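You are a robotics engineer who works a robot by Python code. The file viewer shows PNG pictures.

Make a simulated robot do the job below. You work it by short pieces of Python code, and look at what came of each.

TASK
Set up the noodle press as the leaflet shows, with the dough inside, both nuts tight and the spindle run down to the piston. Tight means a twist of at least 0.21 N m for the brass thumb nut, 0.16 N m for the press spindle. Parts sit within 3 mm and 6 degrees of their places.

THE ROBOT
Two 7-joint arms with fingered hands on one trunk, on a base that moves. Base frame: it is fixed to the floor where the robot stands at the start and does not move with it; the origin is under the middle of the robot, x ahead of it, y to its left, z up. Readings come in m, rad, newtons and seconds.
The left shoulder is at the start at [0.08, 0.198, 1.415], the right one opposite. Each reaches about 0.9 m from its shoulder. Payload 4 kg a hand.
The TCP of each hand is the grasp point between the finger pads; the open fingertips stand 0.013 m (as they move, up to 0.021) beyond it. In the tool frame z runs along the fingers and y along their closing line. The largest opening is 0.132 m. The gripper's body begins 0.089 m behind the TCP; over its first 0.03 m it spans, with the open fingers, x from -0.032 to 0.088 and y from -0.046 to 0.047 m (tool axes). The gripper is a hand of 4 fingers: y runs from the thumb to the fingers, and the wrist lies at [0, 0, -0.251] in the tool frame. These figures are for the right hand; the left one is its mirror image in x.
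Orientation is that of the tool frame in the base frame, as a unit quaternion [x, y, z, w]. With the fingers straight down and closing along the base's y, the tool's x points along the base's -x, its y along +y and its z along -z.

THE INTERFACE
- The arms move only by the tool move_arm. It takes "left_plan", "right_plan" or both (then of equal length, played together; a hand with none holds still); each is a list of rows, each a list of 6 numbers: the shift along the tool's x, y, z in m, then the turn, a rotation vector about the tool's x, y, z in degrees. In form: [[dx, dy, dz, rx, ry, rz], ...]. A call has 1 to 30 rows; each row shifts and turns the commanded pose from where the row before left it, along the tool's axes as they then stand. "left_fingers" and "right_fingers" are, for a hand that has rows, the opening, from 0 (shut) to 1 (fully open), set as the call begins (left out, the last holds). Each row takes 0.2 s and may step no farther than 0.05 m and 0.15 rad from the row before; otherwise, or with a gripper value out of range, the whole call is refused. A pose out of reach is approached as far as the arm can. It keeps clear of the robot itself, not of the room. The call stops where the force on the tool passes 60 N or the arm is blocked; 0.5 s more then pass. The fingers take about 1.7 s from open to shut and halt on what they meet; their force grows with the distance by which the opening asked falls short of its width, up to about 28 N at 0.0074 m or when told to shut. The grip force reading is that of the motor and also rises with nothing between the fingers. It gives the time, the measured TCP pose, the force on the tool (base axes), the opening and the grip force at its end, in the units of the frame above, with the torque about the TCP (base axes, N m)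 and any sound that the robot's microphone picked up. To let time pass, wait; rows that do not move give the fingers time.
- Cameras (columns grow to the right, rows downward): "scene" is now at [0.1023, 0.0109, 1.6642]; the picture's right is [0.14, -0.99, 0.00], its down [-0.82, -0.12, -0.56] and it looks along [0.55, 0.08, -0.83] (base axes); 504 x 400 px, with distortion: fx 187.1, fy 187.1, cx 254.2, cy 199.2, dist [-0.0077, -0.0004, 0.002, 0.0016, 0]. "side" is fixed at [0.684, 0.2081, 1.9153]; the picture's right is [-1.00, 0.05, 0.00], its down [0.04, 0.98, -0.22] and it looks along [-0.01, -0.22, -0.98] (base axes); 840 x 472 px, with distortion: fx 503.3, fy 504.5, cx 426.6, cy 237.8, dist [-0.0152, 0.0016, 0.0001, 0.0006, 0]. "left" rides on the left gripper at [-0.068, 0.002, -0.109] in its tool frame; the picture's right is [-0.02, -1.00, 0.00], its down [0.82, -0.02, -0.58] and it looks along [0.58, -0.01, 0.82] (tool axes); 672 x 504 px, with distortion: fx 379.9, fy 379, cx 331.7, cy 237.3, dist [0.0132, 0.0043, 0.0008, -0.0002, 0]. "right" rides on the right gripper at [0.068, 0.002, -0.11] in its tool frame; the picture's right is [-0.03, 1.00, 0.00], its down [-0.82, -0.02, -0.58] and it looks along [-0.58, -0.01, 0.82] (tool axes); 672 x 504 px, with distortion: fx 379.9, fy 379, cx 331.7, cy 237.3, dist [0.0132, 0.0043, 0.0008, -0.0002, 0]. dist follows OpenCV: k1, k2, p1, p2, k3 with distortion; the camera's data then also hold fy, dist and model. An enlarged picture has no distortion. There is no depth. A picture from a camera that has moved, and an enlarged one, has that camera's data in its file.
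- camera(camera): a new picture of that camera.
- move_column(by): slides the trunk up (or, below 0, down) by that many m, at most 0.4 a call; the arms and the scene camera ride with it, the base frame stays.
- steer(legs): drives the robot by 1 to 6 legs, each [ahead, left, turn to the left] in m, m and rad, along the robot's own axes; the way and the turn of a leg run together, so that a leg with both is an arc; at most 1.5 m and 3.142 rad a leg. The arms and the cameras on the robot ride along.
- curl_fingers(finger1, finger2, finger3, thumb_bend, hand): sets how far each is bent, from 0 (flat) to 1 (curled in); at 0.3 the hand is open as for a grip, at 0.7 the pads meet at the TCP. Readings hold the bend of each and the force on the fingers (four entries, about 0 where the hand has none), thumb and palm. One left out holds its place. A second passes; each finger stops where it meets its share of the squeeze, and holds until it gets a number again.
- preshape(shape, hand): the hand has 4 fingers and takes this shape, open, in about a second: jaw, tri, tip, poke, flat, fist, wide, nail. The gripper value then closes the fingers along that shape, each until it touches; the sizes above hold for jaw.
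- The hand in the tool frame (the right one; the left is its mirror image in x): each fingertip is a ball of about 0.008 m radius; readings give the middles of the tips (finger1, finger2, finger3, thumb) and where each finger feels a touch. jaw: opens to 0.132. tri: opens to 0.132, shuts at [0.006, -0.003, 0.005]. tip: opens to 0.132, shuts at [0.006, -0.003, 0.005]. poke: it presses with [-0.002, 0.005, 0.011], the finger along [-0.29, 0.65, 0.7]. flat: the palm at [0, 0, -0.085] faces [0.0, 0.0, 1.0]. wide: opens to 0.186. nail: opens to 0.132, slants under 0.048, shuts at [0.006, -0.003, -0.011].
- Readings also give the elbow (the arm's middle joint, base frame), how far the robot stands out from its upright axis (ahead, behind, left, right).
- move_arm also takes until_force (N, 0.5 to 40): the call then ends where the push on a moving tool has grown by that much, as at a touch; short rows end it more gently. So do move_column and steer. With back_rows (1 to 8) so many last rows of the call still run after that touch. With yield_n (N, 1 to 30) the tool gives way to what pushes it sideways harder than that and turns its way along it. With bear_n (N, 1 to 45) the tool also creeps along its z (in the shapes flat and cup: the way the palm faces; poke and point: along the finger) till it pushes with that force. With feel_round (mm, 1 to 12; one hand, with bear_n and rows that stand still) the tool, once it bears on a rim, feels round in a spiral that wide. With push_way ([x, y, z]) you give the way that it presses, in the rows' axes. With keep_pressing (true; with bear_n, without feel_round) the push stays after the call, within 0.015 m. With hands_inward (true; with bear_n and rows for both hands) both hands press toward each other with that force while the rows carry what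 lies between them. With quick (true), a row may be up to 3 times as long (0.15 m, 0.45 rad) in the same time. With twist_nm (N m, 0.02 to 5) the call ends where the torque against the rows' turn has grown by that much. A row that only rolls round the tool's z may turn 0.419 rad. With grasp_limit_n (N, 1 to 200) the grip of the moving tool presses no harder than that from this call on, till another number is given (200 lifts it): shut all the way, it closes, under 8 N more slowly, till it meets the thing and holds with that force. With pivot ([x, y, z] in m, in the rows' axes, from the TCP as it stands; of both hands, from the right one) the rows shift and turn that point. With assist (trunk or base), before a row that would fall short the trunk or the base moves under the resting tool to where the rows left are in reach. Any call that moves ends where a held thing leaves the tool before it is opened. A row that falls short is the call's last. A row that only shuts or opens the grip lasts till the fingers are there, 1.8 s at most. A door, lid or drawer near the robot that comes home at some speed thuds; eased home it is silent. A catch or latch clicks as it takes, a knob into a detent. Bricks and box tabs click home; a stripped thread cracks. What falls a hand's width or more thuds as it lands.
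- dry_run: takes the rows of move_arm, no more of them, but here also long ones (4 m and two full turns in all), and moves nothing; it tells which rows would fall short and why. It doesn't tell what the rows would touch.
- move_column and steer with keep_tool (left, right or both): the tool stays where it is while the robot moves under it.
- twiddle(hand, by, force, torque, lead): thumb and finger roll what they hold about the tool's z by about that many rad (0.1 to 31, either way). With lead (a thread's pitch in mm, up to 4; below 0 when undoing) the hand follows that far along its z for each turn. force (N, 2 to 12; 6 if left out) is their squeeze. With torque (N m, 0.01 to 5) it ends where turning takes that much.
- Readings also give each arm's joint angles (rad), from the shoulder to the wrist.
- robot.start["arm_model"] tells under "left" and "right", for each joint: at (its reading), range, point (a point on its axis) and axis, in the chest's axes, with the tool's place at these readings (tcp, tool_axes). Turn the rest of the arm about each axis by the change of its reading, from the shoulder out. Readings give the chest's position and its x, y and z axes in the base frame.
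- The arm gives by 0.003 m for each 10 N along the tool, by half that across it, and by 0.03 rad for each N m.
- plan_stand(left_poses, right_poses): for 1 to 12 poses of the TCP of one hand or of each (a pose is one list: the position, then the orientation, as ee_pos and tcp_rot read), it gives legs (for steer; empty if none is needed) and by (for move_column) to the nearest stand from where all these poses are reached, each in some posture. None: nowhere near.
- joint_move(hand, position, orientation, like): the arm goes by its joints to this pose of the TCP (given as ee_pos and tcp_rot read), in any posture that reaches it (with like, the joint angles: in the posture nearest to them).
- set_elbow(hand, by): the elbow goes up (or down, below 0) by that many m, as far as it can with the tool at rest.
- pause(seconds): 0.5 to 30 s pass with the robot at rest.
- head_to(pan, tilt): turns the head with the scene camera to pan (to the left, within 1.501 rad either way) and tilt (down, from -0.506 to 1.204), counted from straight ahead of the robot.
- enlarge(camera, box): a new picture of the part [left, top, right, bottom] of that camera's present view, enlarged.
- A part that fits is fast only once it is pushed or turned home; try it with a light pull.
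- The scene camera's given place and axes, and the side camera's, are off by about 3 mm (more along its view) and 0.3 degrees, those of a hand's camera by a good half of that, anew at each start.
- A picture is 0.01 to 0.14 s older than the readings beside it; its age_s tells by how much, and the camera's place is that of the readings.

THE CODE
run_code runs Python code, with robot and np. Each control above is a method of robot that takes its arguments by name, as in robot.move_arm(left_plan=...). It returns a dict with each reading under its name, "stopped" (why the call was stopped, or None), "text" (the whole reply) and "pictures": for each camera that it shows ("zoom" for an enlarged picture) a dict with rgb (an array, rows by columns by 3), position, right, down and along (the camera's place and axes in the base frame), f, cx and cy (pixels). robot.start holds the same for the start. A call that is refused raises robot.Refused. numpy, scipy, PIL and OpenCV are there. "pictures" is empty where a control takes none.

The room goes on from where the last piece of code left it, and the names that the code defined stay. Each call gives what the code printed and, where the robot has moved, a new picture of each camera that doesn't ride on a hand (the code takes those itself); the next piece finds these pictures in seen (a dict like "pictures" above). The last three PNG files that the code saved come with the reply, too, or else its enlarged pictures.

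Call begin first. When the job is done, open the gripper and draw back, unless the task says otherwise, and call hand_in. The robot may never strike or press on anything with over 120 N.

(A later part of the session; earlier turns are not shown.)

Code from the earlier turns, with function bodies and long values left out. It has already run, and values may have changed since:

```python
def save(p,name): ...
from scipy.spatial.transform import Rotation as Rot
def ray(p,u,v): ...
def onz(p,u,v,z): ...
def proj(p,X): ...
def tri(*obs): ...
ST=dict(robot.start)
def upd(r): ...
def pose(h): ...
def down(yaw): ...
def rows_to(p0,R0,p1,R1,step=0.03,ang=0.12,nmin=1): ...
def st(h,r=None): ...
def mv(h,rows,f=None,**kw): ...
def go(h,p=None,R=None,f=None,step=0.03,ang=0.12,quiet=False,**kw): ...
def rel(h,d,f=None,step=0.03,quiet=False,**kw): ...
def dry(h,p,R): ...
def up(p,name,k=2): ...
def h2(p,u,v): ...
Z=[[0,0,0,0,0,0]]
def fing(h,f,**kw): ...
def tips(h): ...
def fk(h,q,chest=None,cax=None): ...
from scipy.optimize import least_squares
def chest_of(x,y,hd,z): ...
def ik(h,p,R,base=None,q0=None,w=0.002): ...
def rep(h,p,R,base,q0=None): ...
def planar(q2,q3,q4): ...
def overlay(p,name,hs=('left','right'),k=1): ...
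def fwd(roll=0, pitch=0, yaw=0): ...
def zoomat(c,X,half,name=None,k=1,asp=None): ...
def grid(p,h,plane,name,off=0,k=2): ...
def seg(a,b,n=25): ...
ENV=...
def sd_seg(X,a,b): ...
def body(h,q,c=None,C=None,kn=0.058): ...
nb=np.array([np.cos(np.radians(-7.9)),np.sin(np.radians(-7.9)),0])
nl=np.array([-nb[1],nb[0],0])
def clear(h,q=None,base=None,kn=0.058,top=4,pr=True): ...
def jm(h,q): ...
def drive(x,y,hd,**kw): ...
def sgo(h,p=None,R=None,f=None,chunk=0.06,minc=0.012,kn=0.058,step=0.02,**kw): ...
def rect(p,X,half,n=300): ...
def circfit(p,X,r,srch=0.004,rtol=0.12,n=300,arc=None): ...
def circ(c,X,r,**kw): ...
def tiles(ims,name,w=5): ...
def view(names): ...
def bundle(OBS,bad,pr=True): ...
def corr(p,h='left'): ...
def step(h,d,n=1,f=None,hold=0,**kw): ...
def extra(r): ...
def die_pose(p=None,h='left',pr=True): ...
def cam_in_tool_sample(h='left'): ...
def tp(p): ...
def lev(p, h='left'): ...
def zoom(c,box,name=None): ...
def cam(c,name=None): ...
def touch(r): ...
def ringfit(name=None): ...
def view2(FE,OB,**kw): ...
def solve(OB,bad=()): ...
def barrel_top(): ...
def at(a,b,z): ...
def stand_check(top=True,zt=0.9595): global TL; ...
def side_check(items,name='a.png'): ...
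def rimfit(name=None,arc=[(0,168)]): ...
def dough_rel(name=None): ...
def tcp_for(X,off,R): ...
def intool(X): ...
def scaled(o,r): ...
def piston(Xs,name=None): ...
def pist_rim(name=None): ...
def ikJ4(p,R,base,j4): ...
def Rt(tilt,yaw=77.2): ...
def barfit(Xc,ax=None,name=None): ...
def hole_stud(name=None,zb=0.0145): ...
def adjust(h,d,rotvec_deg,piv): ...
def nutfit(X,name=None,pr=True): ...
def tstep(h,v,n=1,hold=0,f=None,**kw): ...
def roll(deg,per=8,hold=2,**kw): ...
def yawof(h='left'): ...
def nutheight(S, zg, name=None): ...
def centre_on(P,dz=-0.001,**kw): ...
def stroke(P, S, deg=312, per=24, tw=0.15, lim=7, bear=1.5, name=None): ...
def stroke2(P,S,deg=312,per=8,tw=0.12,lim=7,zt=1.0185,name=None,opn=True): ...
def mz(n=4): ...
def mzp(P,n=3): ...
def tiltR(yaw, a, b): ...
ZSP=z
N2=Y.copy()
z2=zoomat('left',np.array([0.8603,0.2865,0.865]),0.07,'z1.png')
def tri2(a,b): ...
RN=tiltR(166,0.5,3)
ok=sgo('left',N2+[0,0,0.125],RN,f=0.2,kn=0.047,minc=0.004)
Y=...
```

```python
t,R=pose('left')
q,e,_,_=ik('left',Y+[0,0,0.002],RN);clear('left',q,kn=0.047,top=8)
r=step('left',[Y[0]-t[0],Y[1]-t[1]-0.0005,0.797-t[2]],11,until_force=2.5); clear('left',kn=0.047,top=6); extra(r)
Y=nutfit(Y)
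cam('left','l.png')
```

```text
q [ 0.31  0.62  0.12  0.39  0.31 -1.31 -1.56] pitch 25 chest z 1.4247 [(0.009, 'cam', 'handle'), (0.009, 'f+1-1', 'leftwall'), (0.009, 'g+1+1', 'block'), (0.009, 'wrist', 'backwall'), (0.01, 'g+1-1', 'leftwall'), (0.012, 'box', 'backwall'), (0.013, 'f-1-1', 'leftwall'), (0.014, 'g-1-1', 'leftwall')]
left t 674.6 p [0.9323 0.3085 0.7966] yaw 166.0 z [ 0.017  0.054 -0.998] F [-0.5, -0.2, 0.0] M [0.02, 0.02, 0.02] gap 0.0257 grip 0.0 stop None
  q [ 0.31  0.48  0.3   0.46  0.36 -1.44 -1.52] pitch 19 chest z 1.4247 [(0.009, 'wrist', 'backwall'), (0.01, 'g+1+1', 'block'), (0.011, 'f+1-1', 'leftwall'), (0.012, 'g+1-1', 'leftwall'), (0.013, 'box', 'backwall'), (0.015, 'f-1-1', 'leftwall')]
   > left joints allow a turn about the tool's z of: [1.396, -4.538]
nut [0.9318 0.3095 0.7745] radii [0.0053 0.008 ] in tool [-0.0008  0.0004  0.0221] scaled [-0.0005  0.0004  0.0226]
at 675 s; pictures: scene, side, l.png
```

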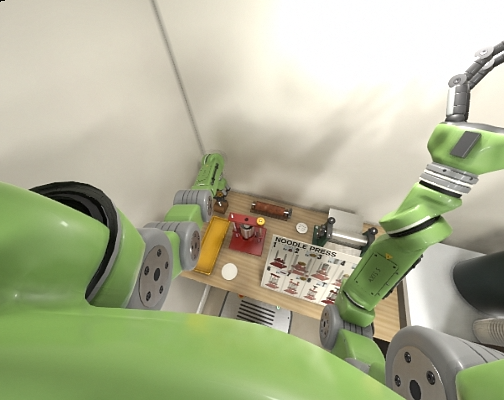

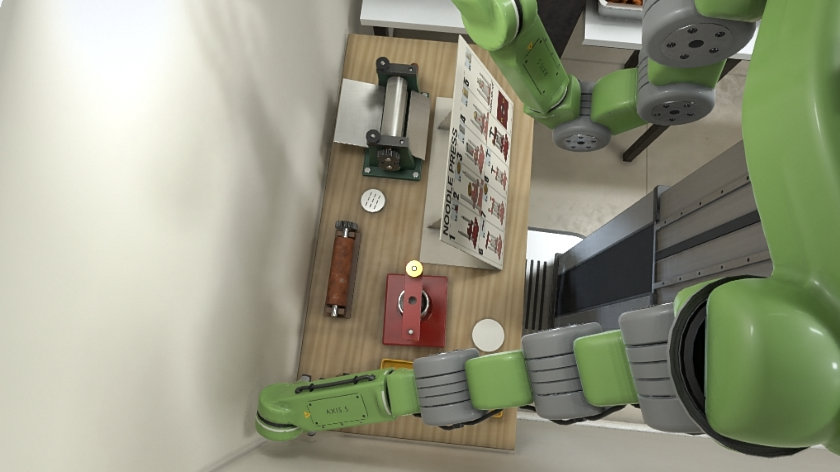

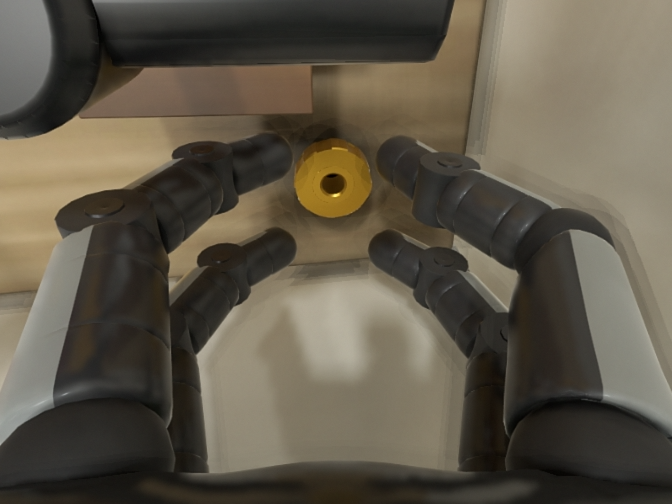

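```python
t,R=pose('left')
r=step('left',[Y[0]-t[0],Y[1]-t[1],0.7772-t[2]],7,until_force=2.0); extra(r)
Y=nutfit(Y,'z2.png')
cam('left','l.png')
```

```text
left t 676.3 p [0.9322 0.3105 0.7768] yaw 166.0 z [ 0.017  0.054 -0.998] F [-0.2, -0.4, 0.6] M [-0.01, 0.02, 0.01] gap 0.0257 grip 0.1 stop None
   > left joints allow a turn about the tool's z of: [1.396, -4.538]
nut [0.933  0.3106 0.7745] radii [0.0053 0.008 ] in tool [ 0.0007 -0.0002  0.0023] scaled [ 0.0008 -0.0002  0.0025]
at 676 s; pictures: scene, side, z2.png, l.png
```

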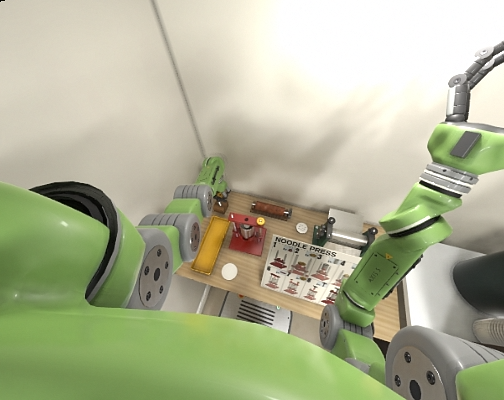

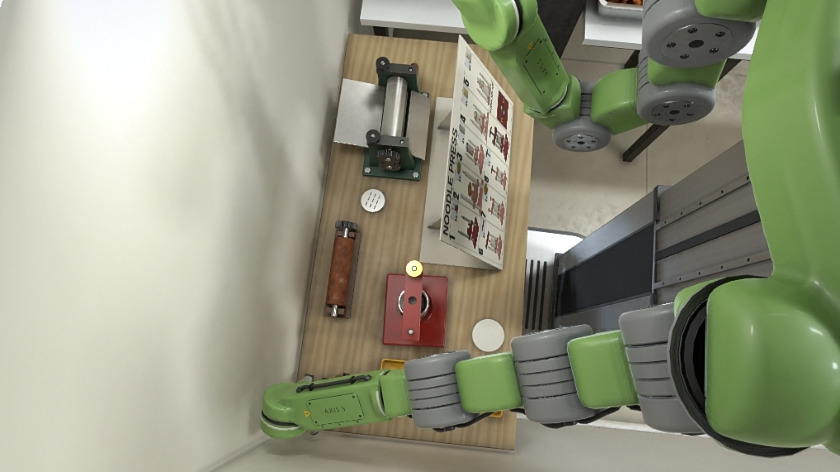

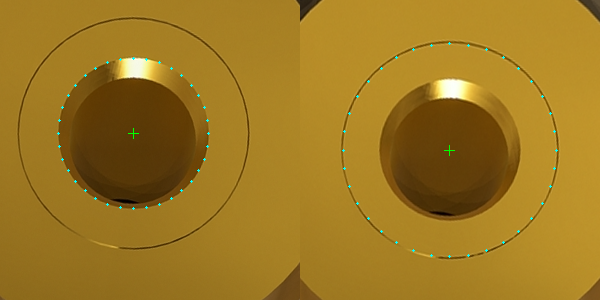

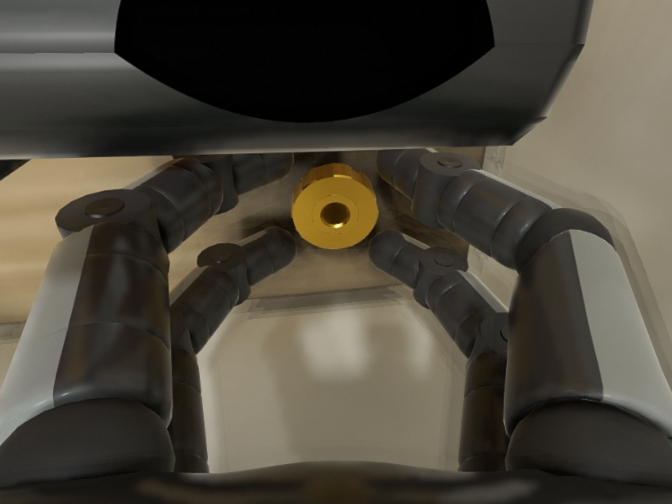

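```python
r=step('left',[0.0005,0,-0.001],1,until_force=1.5)
r=tstep('left',[0,0,0],1,hold=3,f=0.0,grasp_limit_n=7); tips('left'); touch(r); extra(r)
Y=nutfit(Y)
r=step('left',[0,0,0.016],4,hold=1); tips('left')
t,R=pose('left');Y=nutfit(t+R.apply([0,0,0.001]),'z2.png')
cam('left','l.png')
```

```text
left t 677.5 p [0.9305 0.3113 0.7751] yaw 166.0 z [ 0.019  0.054 -0.998] F [-0.1, 0.1, -0.6] M [0.0, 0.01, -0.01] gap 0.0258 grip 0.0 stop stopped in row 1 (left hand): the force on the tool changed by as much as was asked; the commanded pose now lies on the row's line, as far along as the tool got
left t 679.7 p [0.9327 0.3109 0.7759] yaw 166.0 z [ 0.019  0.054 -0.998] F [-0.2, -0.2, 0.2] M [0.01, 0.0, 0.01] gap 0.0021 grip 4.7 stop None
jaw gap 0.0021 bend [0.7, 0.71, 0.71, 0.71] tips [[-0.0184, 0.0084, 0.005], [0.0179, 0.007, 0.0035], [0.018, -0.0073, 0.0041], [-0.0184, -0.005, 0.0043]] ff [7.2, 4.2, 7.0, 0.1, 3.8, 0.0]
['left_touch: [[-0.0145, 0.0042, 0.0046], [0.0147, 0.0043, 0.0042], [0.014, -0.0033, 0.0043], [-0.0153, -0.0023, 0.0043]]']
   > left joints allow a turn about the tool's z of: [1.396, -4.538]
nut [0.9339 0.3104 0.7745] radii [0.0054 0.0081] in tool [0.0012 0.0003 0.0014] scaled [ 0.      0.0003 -0.0005]
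left t 681.2 p [0.9332 0.3106 0.7931] yaw 166.0 z [ 0.019  0.054 -0.998] F [0.6, 0.5, -1.2] M [0.0, -0.02, -0.01] gap 0.0002 grip 6.8 stop None
jaw gap 0.0002 bend [0.7, 0.71, 0.71, 0.7] tips [[-0.0184, 0.0084, 0.005], [0.0178, 0.0063, 0.0037], [0.018, -0.0073, 0.0041], [-0.0184, -0.005, 0.0043]] ff [8.4, 5.6, 8.2, 0.0, 6.4, 0.1]
nut [0.9341 0.3103 0.7921] radii [0.0054 0.0081] in tool [0.0009 0.0001 0.001 ] scaled [-0.0001  0.0001 -0.0006]
at 681 s; pictures: scene, side, z2.png, l.png
```

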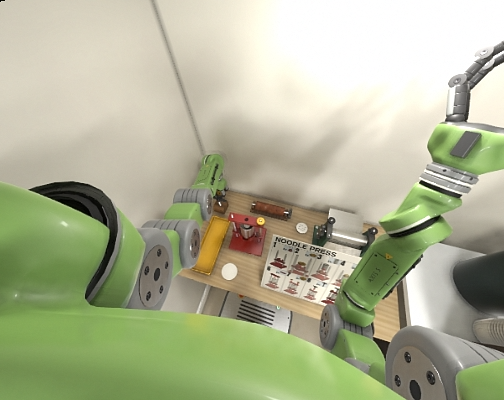

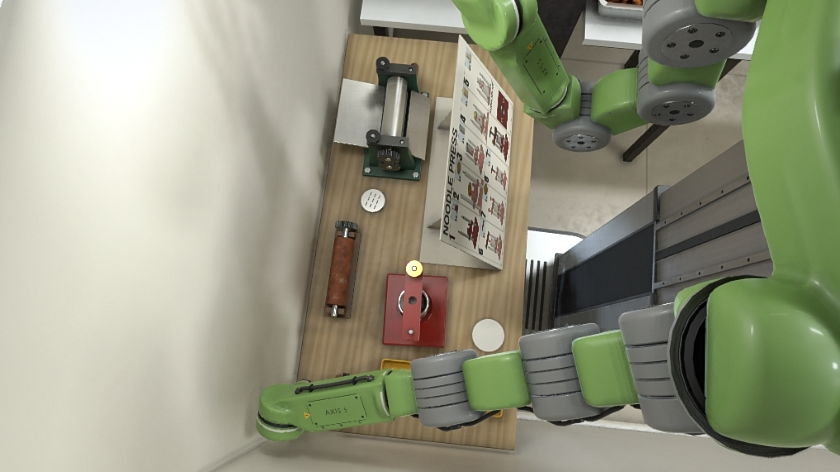

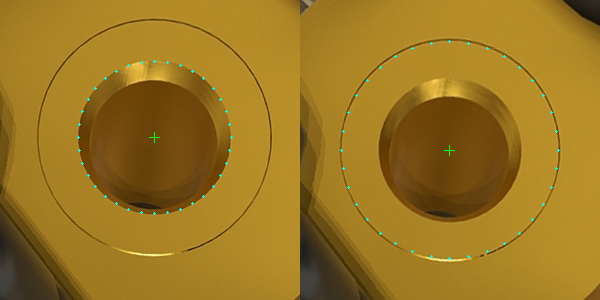

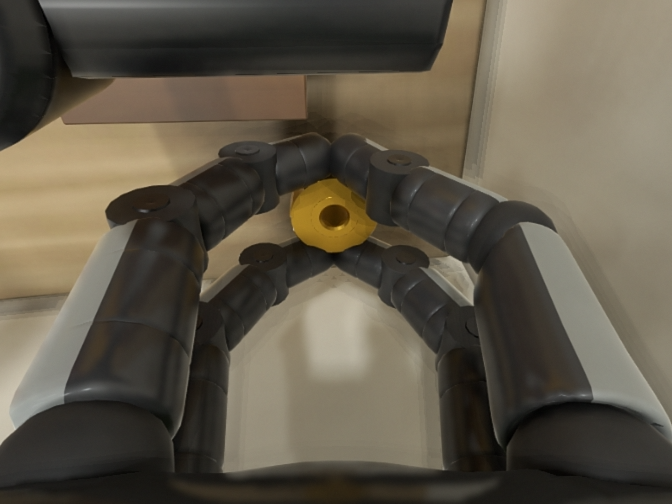

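```python
t,R=pose('left');NAX=R.inv().apply([0,0,-1]);print('nut axis in tool',NAX)
ok=sgo('left',[0.931,0.309,0.90],RN,kn=0.038,minc=0.004)
if ok: ok=sgo('left',[0.90,0.27,1.04],RN,kn=0.038,minc=0.004)
if ok:
    drive(0.27,0.02,-10,keep_tool='left'); st('left'); clear('left',kn=0.038)
    ok=sgo('left',[0.83,0.19,1.09],tiltR(-120,0,0),kn=0.038)
t,R=pose('left');Y=nutfit(t+R.apply([0,0,-0.0005])); tips('left')
```

```text
nut axis in tool [-0.0051  0.057   0.9984]
left t 684.0 p [0.9312 0.3082 0.8998] yaw 166.1 z [ 0.012  0.053 -0.999] F [0.6, -0.3, -1.1] M [-0.03, -0.02, -0.01] gap 0.0002 grip 6.7 stop None
  q [ 0.31  0.23  0.71  0.61  0.54 -1.86 -1.36] pitch 1 chest z 1.4247 [(0.008, 'wrist', 'backwall'), (0.012, 'box', 'backwall'), (0.016, 'fore', 'backwall'), (0.02, 'f+1-1', 'leftwall')]
left t 687.0 p [0.8994 0.2718 1.0379] yaw 165.8 z [ 0.019  0.054 -0.998] F [0.4, 0.0, -1.0] M [0.01, 0.02, -0.05] gap 0.0002 grip 7.0 stop None
  q [ 0.24 -0.05  1.26  0.67  0.83 -2.36 -1.01] pitch -18 chest z 1.4247 [(0.036, 'wrist', 'backwall'), (0.04, 'box', 'backwall'), (0.044, 'fore', 'backwall'), (0.055, 'palm', 'backwall')]
base [0.267, 0.0177, -0.172] None
left t 689.0 p [0.8995 0.2736 1.0382] yaw 165.9 z [ 0.017  0.052 -0.998] F [-0.9, 0.1, 0.0] M [-0.03, -0.02, -0.01] gap 0.0002 grip 7.6 stop None
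  q [ 0.29  0.25  1.03  0.55  0.76 -2.26 -1.13] pitch -15 chest z 1.4251 [(0.036, 'wrist', 'backwall'), (0.039, 'box', 'backwall'), (0.044, 'fore', 'backwall'), (0.054, 'palm', 'backwall')]
left t 693.2 p [0.8314 0.1917 1.0911] yaw -120.3 z [-0.008  0.002 -1.   ] F [-0.5, 0.3, 0.2] M [0.02, 0.04, 0.01] gap 0.0002 grip 6.3 stop None
  q [ 0.15 -0.11  1.6   0.42  0.96 -2.47  0.45] pitch -19 chest z 1.4213 [(0.09, 'wrist', 'backwall'), (0.095, 'f-1+1', 'backwall'), (0.096, 'g-1+1', 'backwall'), (0.098, 'fore', 'backwall')]
nut [0.8317 0.1916 1.0916] radii [0.0053 0.0081] in tool [ 0.0001  0.0003 -0.0005] scaled [-0.0012  0.0003 -0.0026]
jaw gap 0.0002 bend [0.7, 0.71, 0.71, 0.7] tips [[-0.0184, 0.0084, 0.005], [0.0178, 0.0063, 0.0037], [0.018, -0.0073, 0.0041], [-0.0184, -0.005, 0.0043]] ff [8.2, 5.9, 8.2, 0.0, 6.5, 0.0]
at 693 s; pictures: scene, side, 1357_zoom.png, 1359_zoom.png
```

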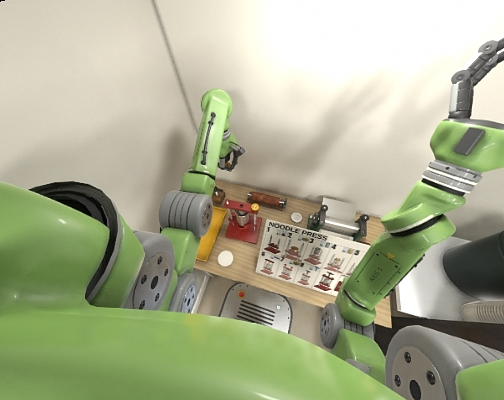

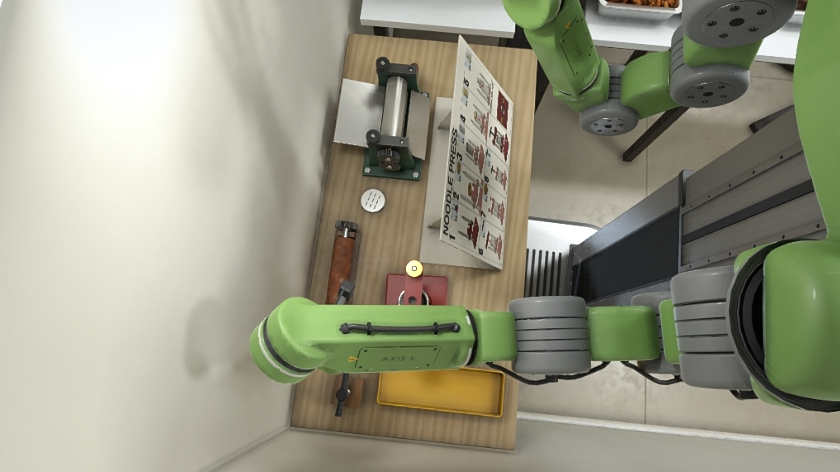

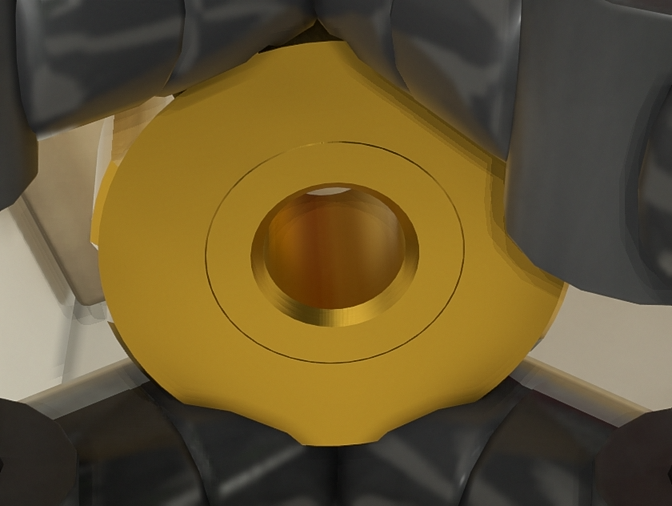

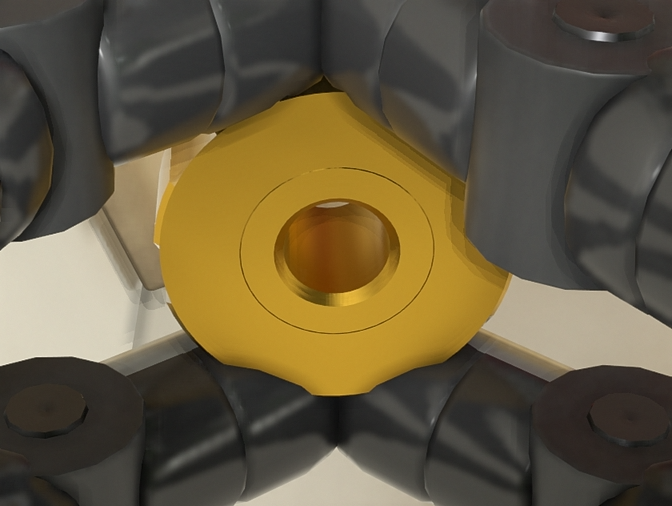

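```python
from scipy.ndimage import map_coordinates
def nutpose(Xt=(0,0,-0.0005),n0=(0,0,1),r=0.008,name=None):
    t,R=pose('left');X=t+R.apply(Xt)
    z=zoomat('left',X,0.0135);g=z['rgb'].astype(float).sum(2)
    n=R.apply(n0);th=np.linspace(0,2*np.pi,90,endpoint=False)
    def ring(X,n,rr):
        a=np.cross(n,[0.3,0.9,0.1]);a/=np.linalg.norm(a);b=np.cross(n,a)
        return X+rr*(np.outer(np.cos(th),a)+np.outer(np.sin(th),b))
    for it,w in enumerate((0.0012,0.0005)):
        rs=np.linspace(r-w,r+w,81);UV=np.array([[proj(z,P_) for P_ in ring(X,n,rr)] for rr in rs])
        I=map_coordinates(g,[UV[...,1],UV[...,0]],order=1);D=I-np.median(I,0)
        k=D.argmin(0);good=D.min(0)<-25;pts=UV[k,np.arange(90)][good]
        rays=[ray(z,u,v) for u,v in pts];o=rays[0][0];Ds=np.array([d for _,d in rays])
        def res(x):
            nn=R.apply([x[3],x[4],1]);nn/=np.linalg.norm(nn);c=x[:3]
            P_=o+Ds*(((c-o)@nn)/(Ds@nn))[:,None];return (np.linalg.norm(P_-c,axis=1)-r)*1000
        nt=R.inv().apply(n);s=least_squares(res,np.r_[X,nt[0]/nt[2],nt[1]/nt[2]],loss='soft_l1',f_scale=0.02,x_scale=[1e-3]*3+[0.02]*2)
        X=s.x[:3];n=R.apply([s.x[3],s.x[4],1]);n/=np.linalg.norm(n)
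    nt=R.inv().apply(n);print('n',good.sum(),'rms',np.sqrt(np.median(s.fun**2)).round(4),'centre',intool(X),'axis in tool',nt.round(4),'world',n.round(4))
    return np.array(intool(X)),nt
XT,NAX2=nutpose((-0.0005,0.0003,-0.0015),NAX)
XT,NAX2=nutpose(XT,NAX2)
```

```text
n 84 rms 0.0069 centre [-0.0007  0.0002 -0.0016] axis in tool [0.0141 0.0451 0.9989] world [ 0.0379 -0.0084 -0.9992]
n 84 rms 0.0076 centre [-0.0007  0.0002 -0.0016] axis in tool [0.0119 0.0451 0.9989] world [ 0.0368 -0.0102 -0.9993]
at 693 s; pictures: 1362_zoom.png, 1364_zoom.png
```

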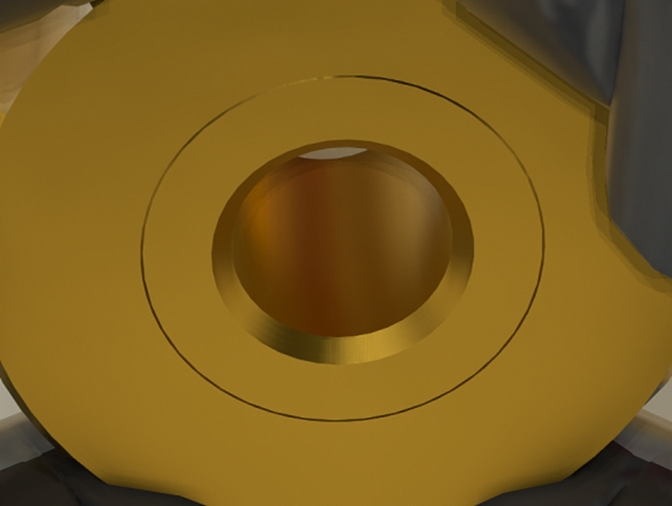

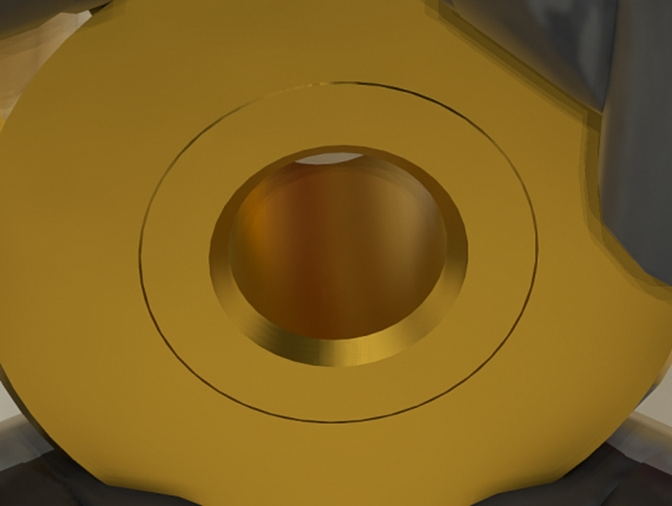

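```python
ax=np.cross(NAX2,[0,0,1]);RC=Rot.from_rotvec(ax/np.linalg.norm(ax)*np.arcsin(np.linalg.norm(ax)));print(RC.apply(NAX2))
drive(0.165,0.0,-10,keep_tool='left'); st('left')
ok=sgo('left',[0.76,0.18,1.09],down(-60)*RC,kn=0.038)
if ok: ok=sgo('left',[0.735,0.177,1.07],down(-3)*RC,kn=0.038)
cam('left','l.png')
b=circ('left',np.array([0.7125,0.177,1.020]),0.003,rtol=0.1,srch=0.004); print(b[0],b[1]); tiles([b[2]],'z2.png')
```

```text
[0. 0. 1.]
base [0.1664, 0.0009, -0.179] None
left t 696.1 p [0.8336 0.191  1.0895] yaw -119.9 z [-0.001  0.002 -1.   ] F [0.4, 0.3, 0.3] M [-0.01, -0.02, 0.0] gap 0.0001 grip 7.0 stop None
left t 699.1 p [0.76   0.181  1.0925] yaw -60.0 z [-0.03  -0.031 -0.999] F [-0.1, -0.2, -0.8] M [0.0, 0.01, 0.04] gap 0.0001 grip 6.6 stop None
  q [ 0.19  0.1   1.52  0.21  0.92 -2.36  1.4 ] pitch -15 chest z 1.424 [(0.082, 'g-1-1', 'studL'), (0.09, 'g+1-1', 'studL'), (0.103, 'g-1-1', 'bar'), (0.104, 'g-1+1', 'studL')]
left t 702.0 p [0.7357 0.175  1.0704] yaw -3.1 z [ 0.007 -0.044 -0.999] F [0.1, 0.9, 0.0] M [0.01, 0.01, 0.01] gap 0.0001 grip 7.1 stop None
  q [ 0.18 -0.11  1.57  0.44  0.97 -2.42  2.44] pitch -19 chest z 1.4085 [(0.063, 'g-1+1', 'studL'), (0.066, 'g-1-1', 'studL'), (0.074, 'g+1+1', 'studL'), (0.076, 'g+1-1', 'studL')]
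[0.7112 0.1791 1.02  ] 0.0026031611368865838
at 702 s; pictures: scene, side, l.png, z2.png
```

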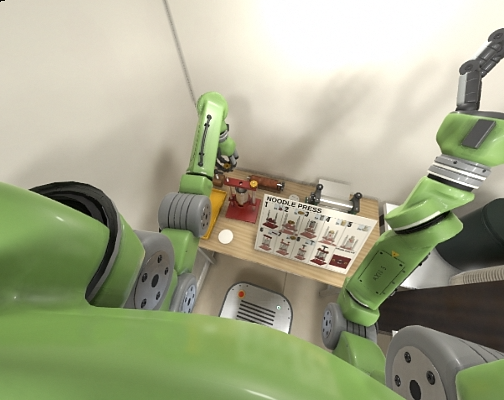

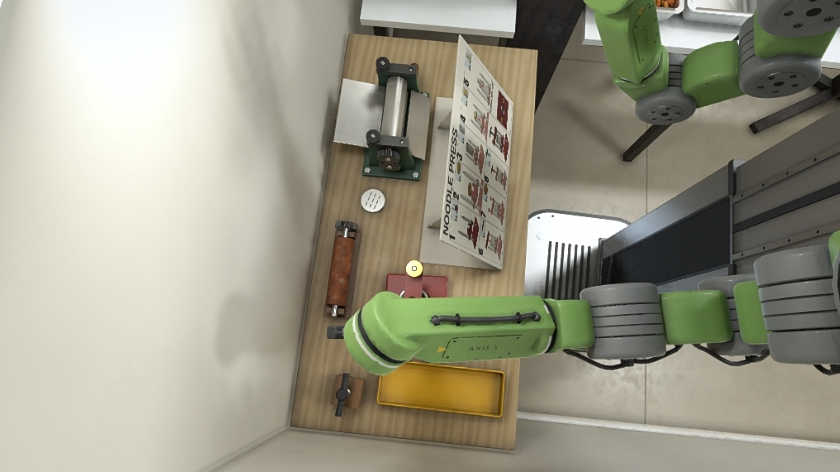

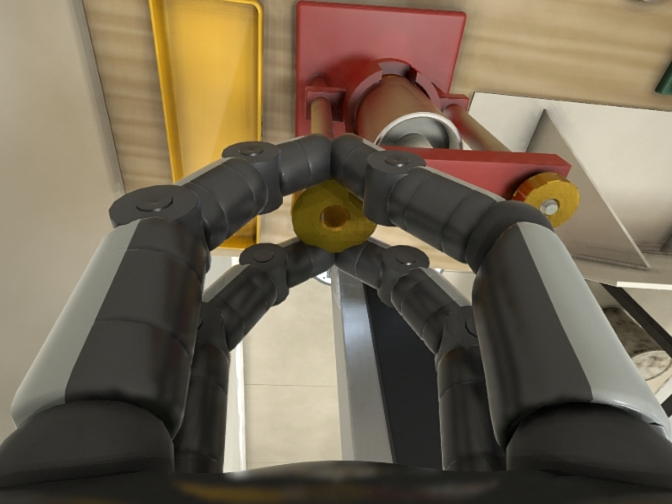

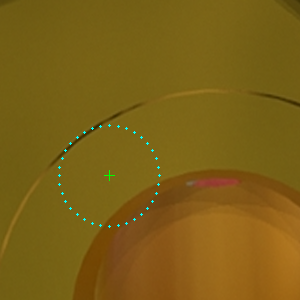

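```python
ok=sgo('left',[0.7125,0.177,1.065],down(-3)*RC,kn=0.038)
cam('left','l.png')
b=circ('left',np.array([0.7125,0.177,1.020]),0.003,rtol=0.1,srch=0.004); print(b[0],b[1])
a=circ('left',np.array([0.7008,0.0653,1.020]),0.003,rtol=0.1,srch=0.004); print(a[0],a[1]); tiles([b[2],a[2]],'z2.png')
```

```text
left t 703.0 p [0.7127 0.1769 1.0651] yaw -2.9 z [ 0.007 -0.044 -0.999] F [0.6, 0.1, 0.1] M [0.0, -0.01, 0.0] gap 0.0001 grip 7.2 stop None
  q [ 0.19 -0.26  1.65  0.5   0.97 -2.42  2.45] pitch -19 chest z 1.4085 [(0.059, 'g+1+1', 'studL'), (0.059, 'g-1+1', 'studL'), (0.062, 'g+1-1', 'studL'), (0.062, 'g-1-1', 'studL')]
[0.7117 0.1737 1.02  ] 0.0029868308134002185
[0.7008 0.0632 1.02  ] 0.00301331113749081
at 703 s; pictures: scene, side, l.png, z2.png
```

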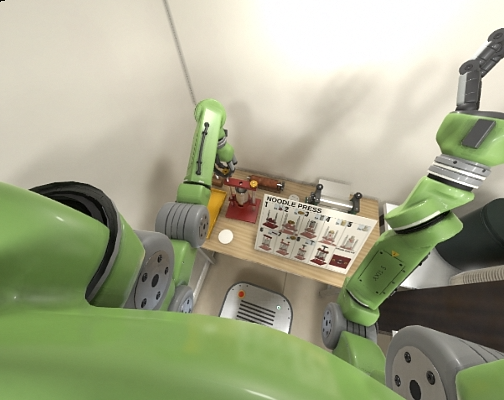

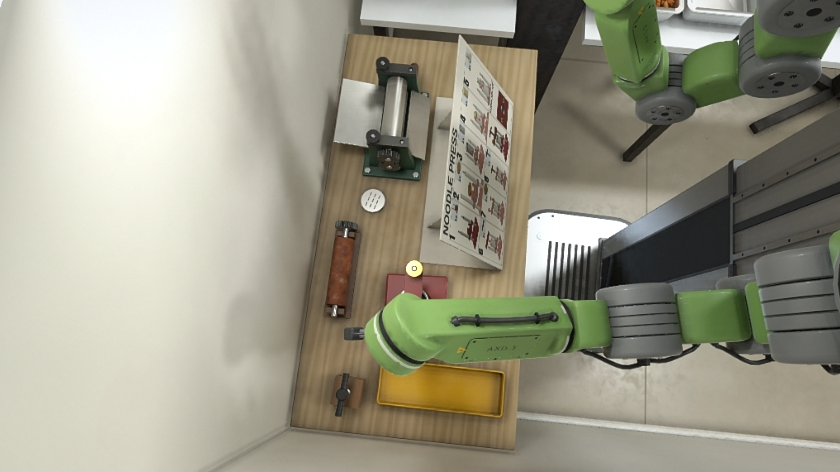

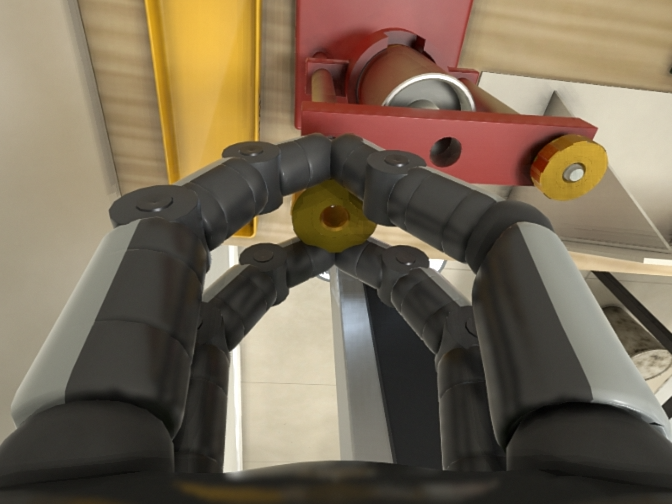

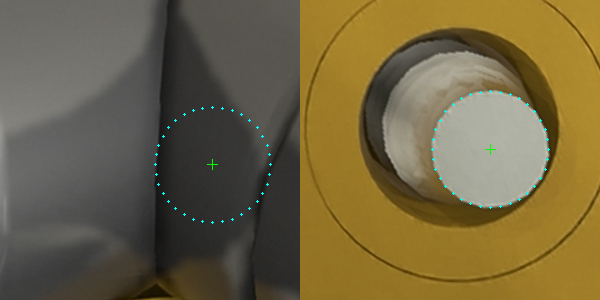

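```python
ok=sgo('left',[0.690,0.177,1.065],down(-3)*RC,kn=0.038)
cam('left','l.png')
b=circ('left',np.array([0.7125,0.176,1.020]),0.003,rtol=0.1,srch=0.004); print(b[0],b[1])
a=circ('left',np.array([0.7008,0.064,1.020]),0.003,rtol=0.1,srch=0.004); print(a[0],a[1],b[0]-a[0]); tiles([b[2],a[2]],'z2.png')
```

```text
left t 703.9 p [0.6899 0.1784 1.0634] yaw -2.8 z [ 0.019 -0.05  -0.999] F [0.6, -0.5, -0.9] M [-0.01, 0.03, 0.04] gap 0.0001 grip 6.7 stop None
  q [ 0.2  -0.39  1.68  0.64  1.01 -2.46  2.48] pitch -21 chest z 1.4087 [(0.058, 'g+1+1', 'studL'), (0.061, 'g+1-1', 'studL'), (0.07, 'g-1+1', 'studL'), (0.072, 'g-1-1', 'studL')]
[0.7138 0.1768 1.02  ] 0.002979492086904123
[0.7024 0.0647 1.02  ] 0.0029896847897325327 [0.0114 0.112  0.    ]
at 704 s; pictures: scene, side, l.png, z2.png
```

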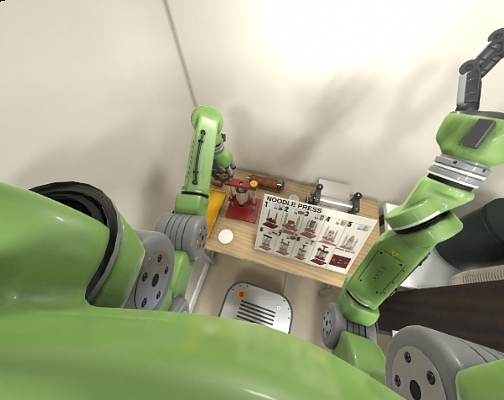

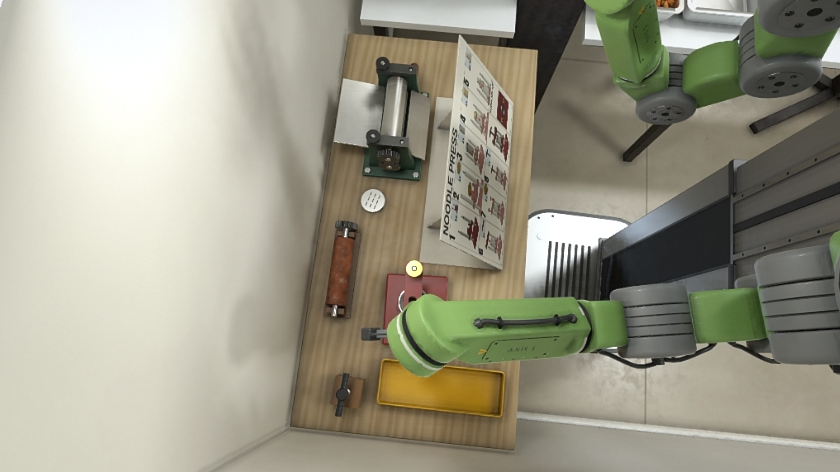

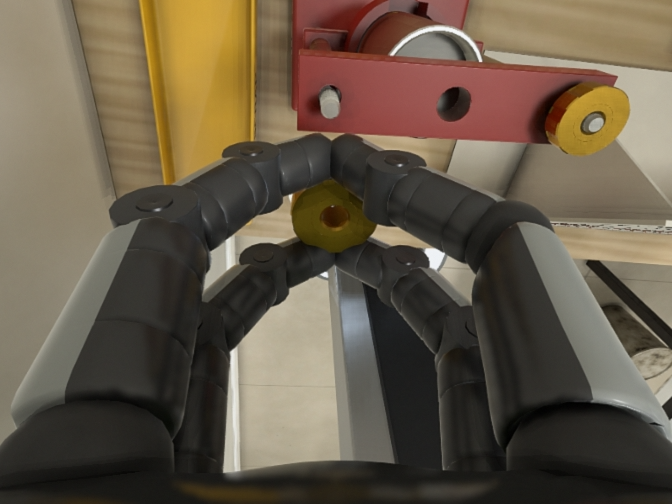

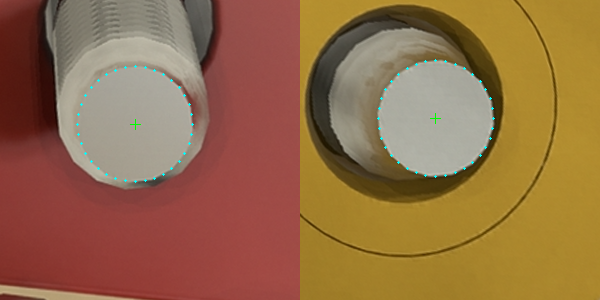

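```python
DLR=np.array([0.0117,0.112,0])
def nuterr():
    a=circ('left',np.array([0.7012,0.0648,1.020]),0.003,rtol=0.1,srch=0.004)
    t,R=pose('left');bot=t+R.apply(XT+NAX2*0.0145)
    e=a[0]+DLR-bot;print('right stud',a[0],round(a[1],5),'nut bottom',bot.round(4),'err',e.round(4),'axis',R.apply(NAX2).round(3));return e,a
ok=sgo('left',[0.7122,0.1768,1.045],down(-3)*RC,kn=0.038)
e,a=nuterr()
step('left',[e[0],e[1],e[2]+0.003],2,hold=2)
e,a=nuterr(); tiles([a[2]],'z2.png')
if np.linalg.norm(e[:2])>0.0006:
    step('left',[e[0],e[1],0],1,hold=2); e,a=nuterr()
```

```text
left t 704.8 p [0.7124 0.1761 1.0444] yaw -3.2 z [ 0.005 -0.044 -0.999] F [-0.7, 0.7, 0.3] M [-0.02, 0.02, 0.02] gap 0.0001 grip 5.0 stop None
  q [ 0.19 -0.26  1.56  0.59  0.96 -2.4   2.43] pitch -18 chest z 1.4094 [(0.045, 'g+1+1', 'studL'), (0.046, 'g-1+1', 'studL'), (0.047, 'g+1-1', 'studL'), (0.048, 'g-1-1', 'studL')]
right stud [0.7025 0.0639 1.02  ] 0.00299 nut bottom [0.7131 0.1763 1.0315] err [ 0.0011 -0.0004 -0.0115] axis [-0.005  0.002 -1.   ]
left t 705.8 p [0.7138 0.1775 1.0379] yaw -3.2 z [ 0.005 -0.044 -0.999] F [-0.5, -0.4, 0.0] M [0.01, -0.01, -0.02] gap 0.0001 grip 4.5 stop None
right stud [0.7014 0.0639 1.02  ] 0.00303 nut bottom [0.7145 0.1777 1.025 ] err [-0.0013 -0.0019 -0.005 ] axis [-0.005  0.002 -1.   ]
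left t 706.5 p [0.7122 0.1742 1.0367] yaw -3.2 z [ 0.007 -0.044 -0.999] F [0.2, -0.6, -0.5] M [0.04, -0.01, 0.01] gap 0.0001 grip 5.0 stop None
right stud [0.7022 0.0644 1.02  ] 0.00299 nut bottom [0.7129 0.1744 1.0238] err [ 0.0011  0.002  -0.0038] axis [-0.003  0.001 -1.   ]
at 707 s; pictures: scene, side, z2.png
```

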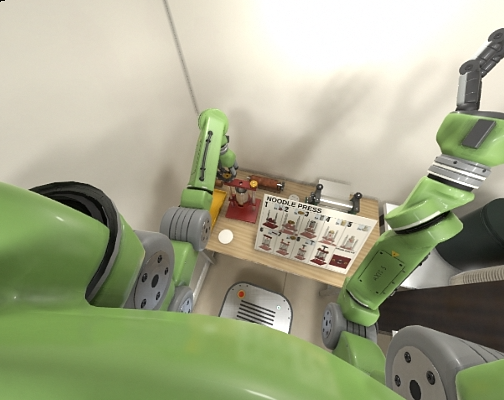

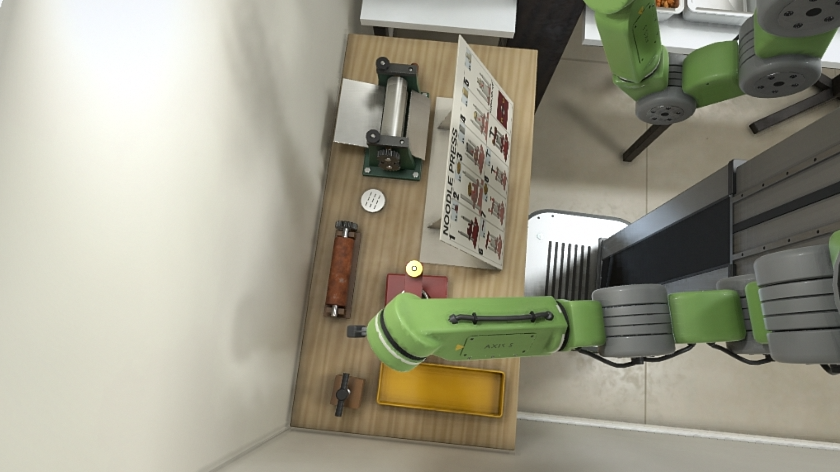

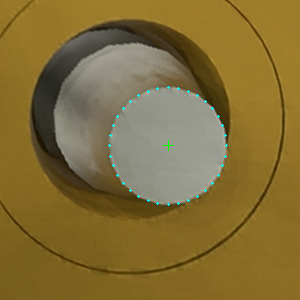

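```python
step('left',[0.0006,0.001,-0.001],1,hold=2); e,a=nuterr()
r=mv('left',Z*10,bear_n=2.5,push_way=[float(x) for x in NAX2]); st('left'); print(r['left_mean force'])
e,a=nuterr(); tips('left')
x_,n_=nutpose(XT,NAX2)
```

```text
left t 707.4 p [0.7134 0.1756 1.0353] yaw -3.2 z [ 0.005 -0.044 -0.999] F [-0.6, 0.9, -0.8] M [-0.01, 0.01, 0.04] gap 0.0001 grip 4.7 stop None
right stud [0.7021 0.0653 1.02  ] 0.00298 nut bottom [0.7141 0.1758 1.0224] err [-0.0002  0.0015 -0.0024] axis [-0.005  0.002 -1.   ]
left t 709.7 p [0.7125 0.1755 1.0267] yaw -3.2 z [ 0.005 -0.044 -0.999] F [0.4, 0.6, -0.1] M [0.02, 0.01, 0.0] gap 0.0001 grip 5.0 stop None
[-0.34, 0.3, -0.39]
right stud [0.7014 0.0633 1.02  ] 0.00301 nut bottom [0.7132 0.1757 1.0138] err [-0.0001 -0.0004  0.0062] axis [-0.005  0.002 -1.   ]
jaw gap 0.0001 bend [0.71, 0.71, 0.71, 0.7] tips [[-0.0179, 0.0067, 0.0038], [0.0178, 0.0063, 0.0037], [0.018, -0.0073, 0.0041], [-0.0199, -0.0039, 0.0044]] ff [6.8, 5.4, 8.5, 0.0, 4.4, 0.0]
n 52 rms 0.009 centre [-0.0004 -0.     -0.0016] axis in tool [-0.0034  0.0449  0.999 ] world [ 0.0107  0.0004 -0.9999]
at 710 s; pictures: scene, side, 1400_zoom.png, 1403_zoom.png, 1405_zoom.png
```

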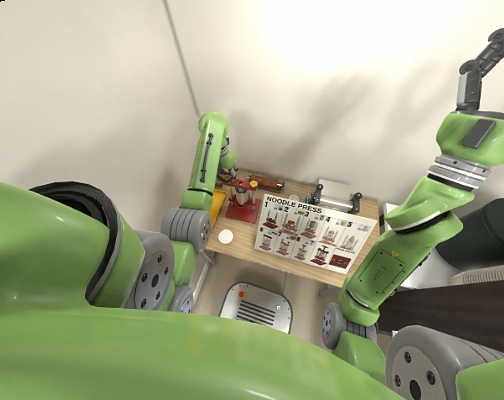

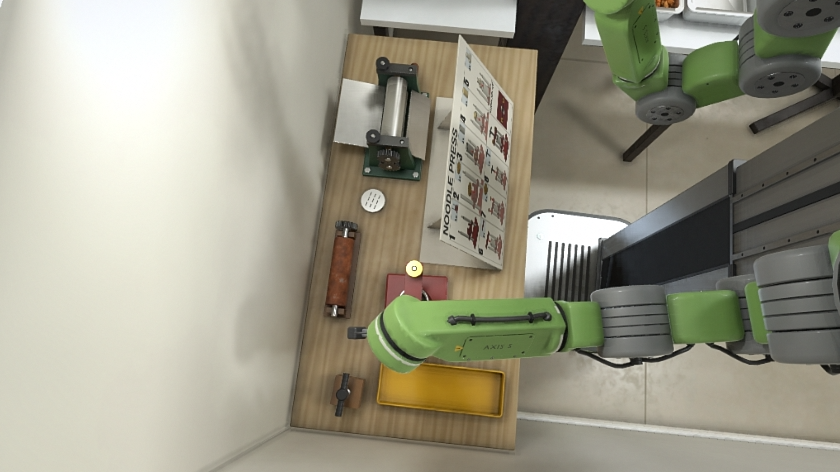

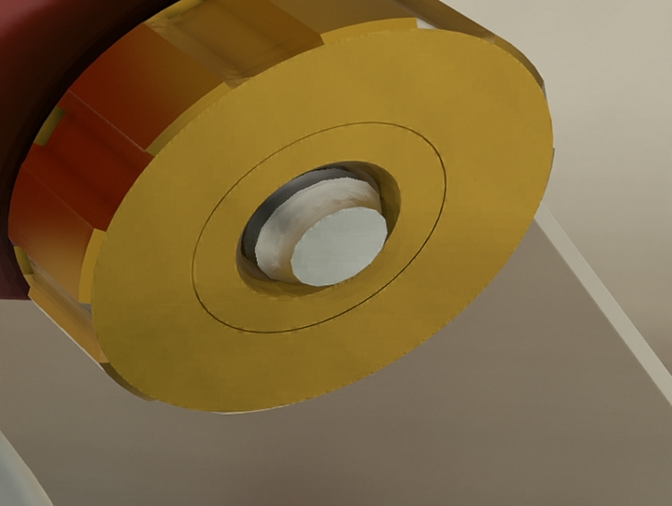

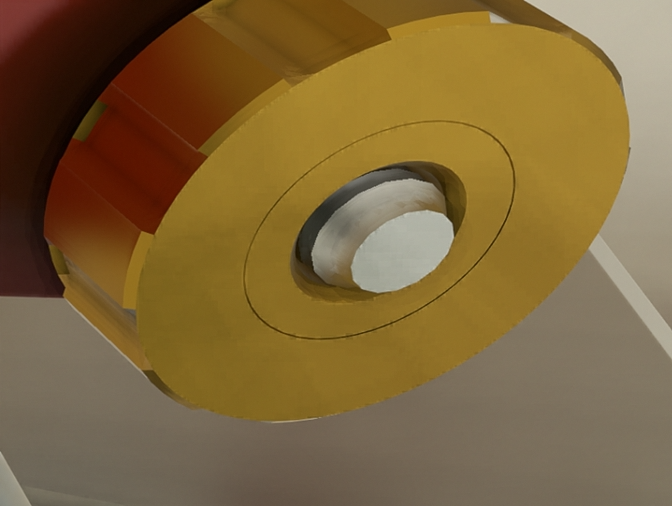

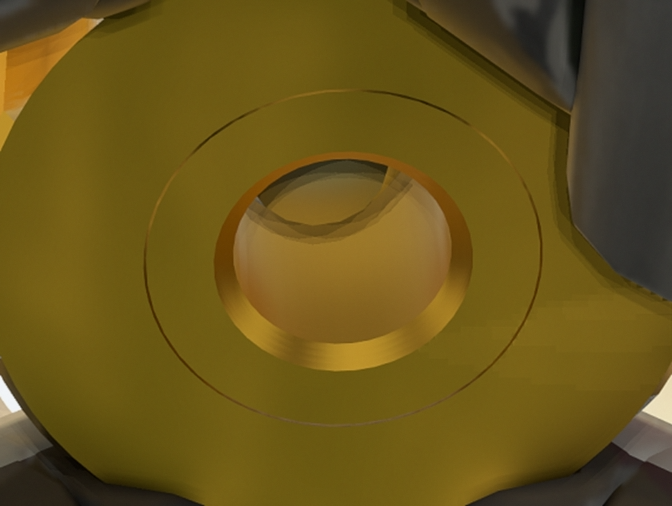

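```python
AXN=np.array([0.003,0.045,1.0]);AXN/=np.linalg.norm(AXN);pw=[float(x) for x in AXN]
r=mv('left',Z*10,bear_n=2.5,push_way=pw); st('left'); print(r['left_mean force'])
for k in range(4):
    r=mv('left',[[0,0,0]+[float(x) for x in AXN*8]]*9+Z*2,bear_n=2.5,push_way=pw,twist_nm=0.15,pivot=[-0.0004,0.0003,0.005]); st('left'); print(r.get('left_mean force'),ST['left_joint angles'][6]); extra(r)
    if r['stopped']: break
t,R=pose('left');z=zoomat('left',t,0.03,'z1.png'); tips('left')
```

```text
left t 712.2 p [0.7122 0.1762 1.0209] yaw -3.2 z [ 0.007 -0.044 -0.999] F [-1.1, 1.7, 1.3] M [-0.02, 0.02, 0.02] gap 0.0001 grip 6.9 stop None
[-0.84, 1.48, 1.02]
left t 714.6 p [0.7123 0.1764 1.0206] yaw -75.4 z [-0.038 -0.016 -0.999] F [0.7, 0.4, 2.6] M [0.03, -0.02, 0.0] gap 0.0001 grip 6.8 stop None
[-0.13, 1.05, 2.83] 1.257
   > left joints allow a turn about the tool's z of: [4.538, -1.92]
left t 717.3 p [0.7125 0.1761 1.0204] yaw -147.0 z [-0.021  0.036 -0.999] F [-0.9, 0.4, -0.1] M [-0.04, 0.0, 0.03] gap 0.0001 grip 5.3 stop None
[-0.4, 0.17, 1.33] 0.138
   > left joints allow a turn about the tool's z of: [3.316, -3.142]
left t 719.7 p [0.7127 0.1759 1.0206] yaw 140.5 z [ 0.033  0.039 -0.999] F [-1.7, 2.0, 1.2] M [0.0, 0.02, 0.04] gap 0.0001 grip 7.0 stop None
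[-2.95, 1.24, 2.22] -1.009
   > left joints allow a turn about the tool's z of: [1.92, -4.363]
left t 722.2 p [0.7126 0.1759 1.0204] yaw 68.8 z [ 0.047 -0.012 -0.999] F [-0.8, 2.5, 0.6] M [0.04, 0.01, 0.05] gap 0.0001 grip 6.5 stop None
[-1.22, 3.04, 1.63] -2.178
   > left joints allow a turn about the tool's z of: [0.698, -5.76]
jaw gap 0.0001 bend [0.71, 0.72, 0.71, 0.7] tips [[-0.0181, 0.0068, 0.0054], [0.0179, 0.0036, 0.0024], [0.018, -0.0069, 0.0056], [-0.0201, -0.0005, 0.004]] ff [12.7, 8.0, 9.1, 0.0, 6.2, 0.0]
at 722 s; pictures: scene, side, z1.png
```

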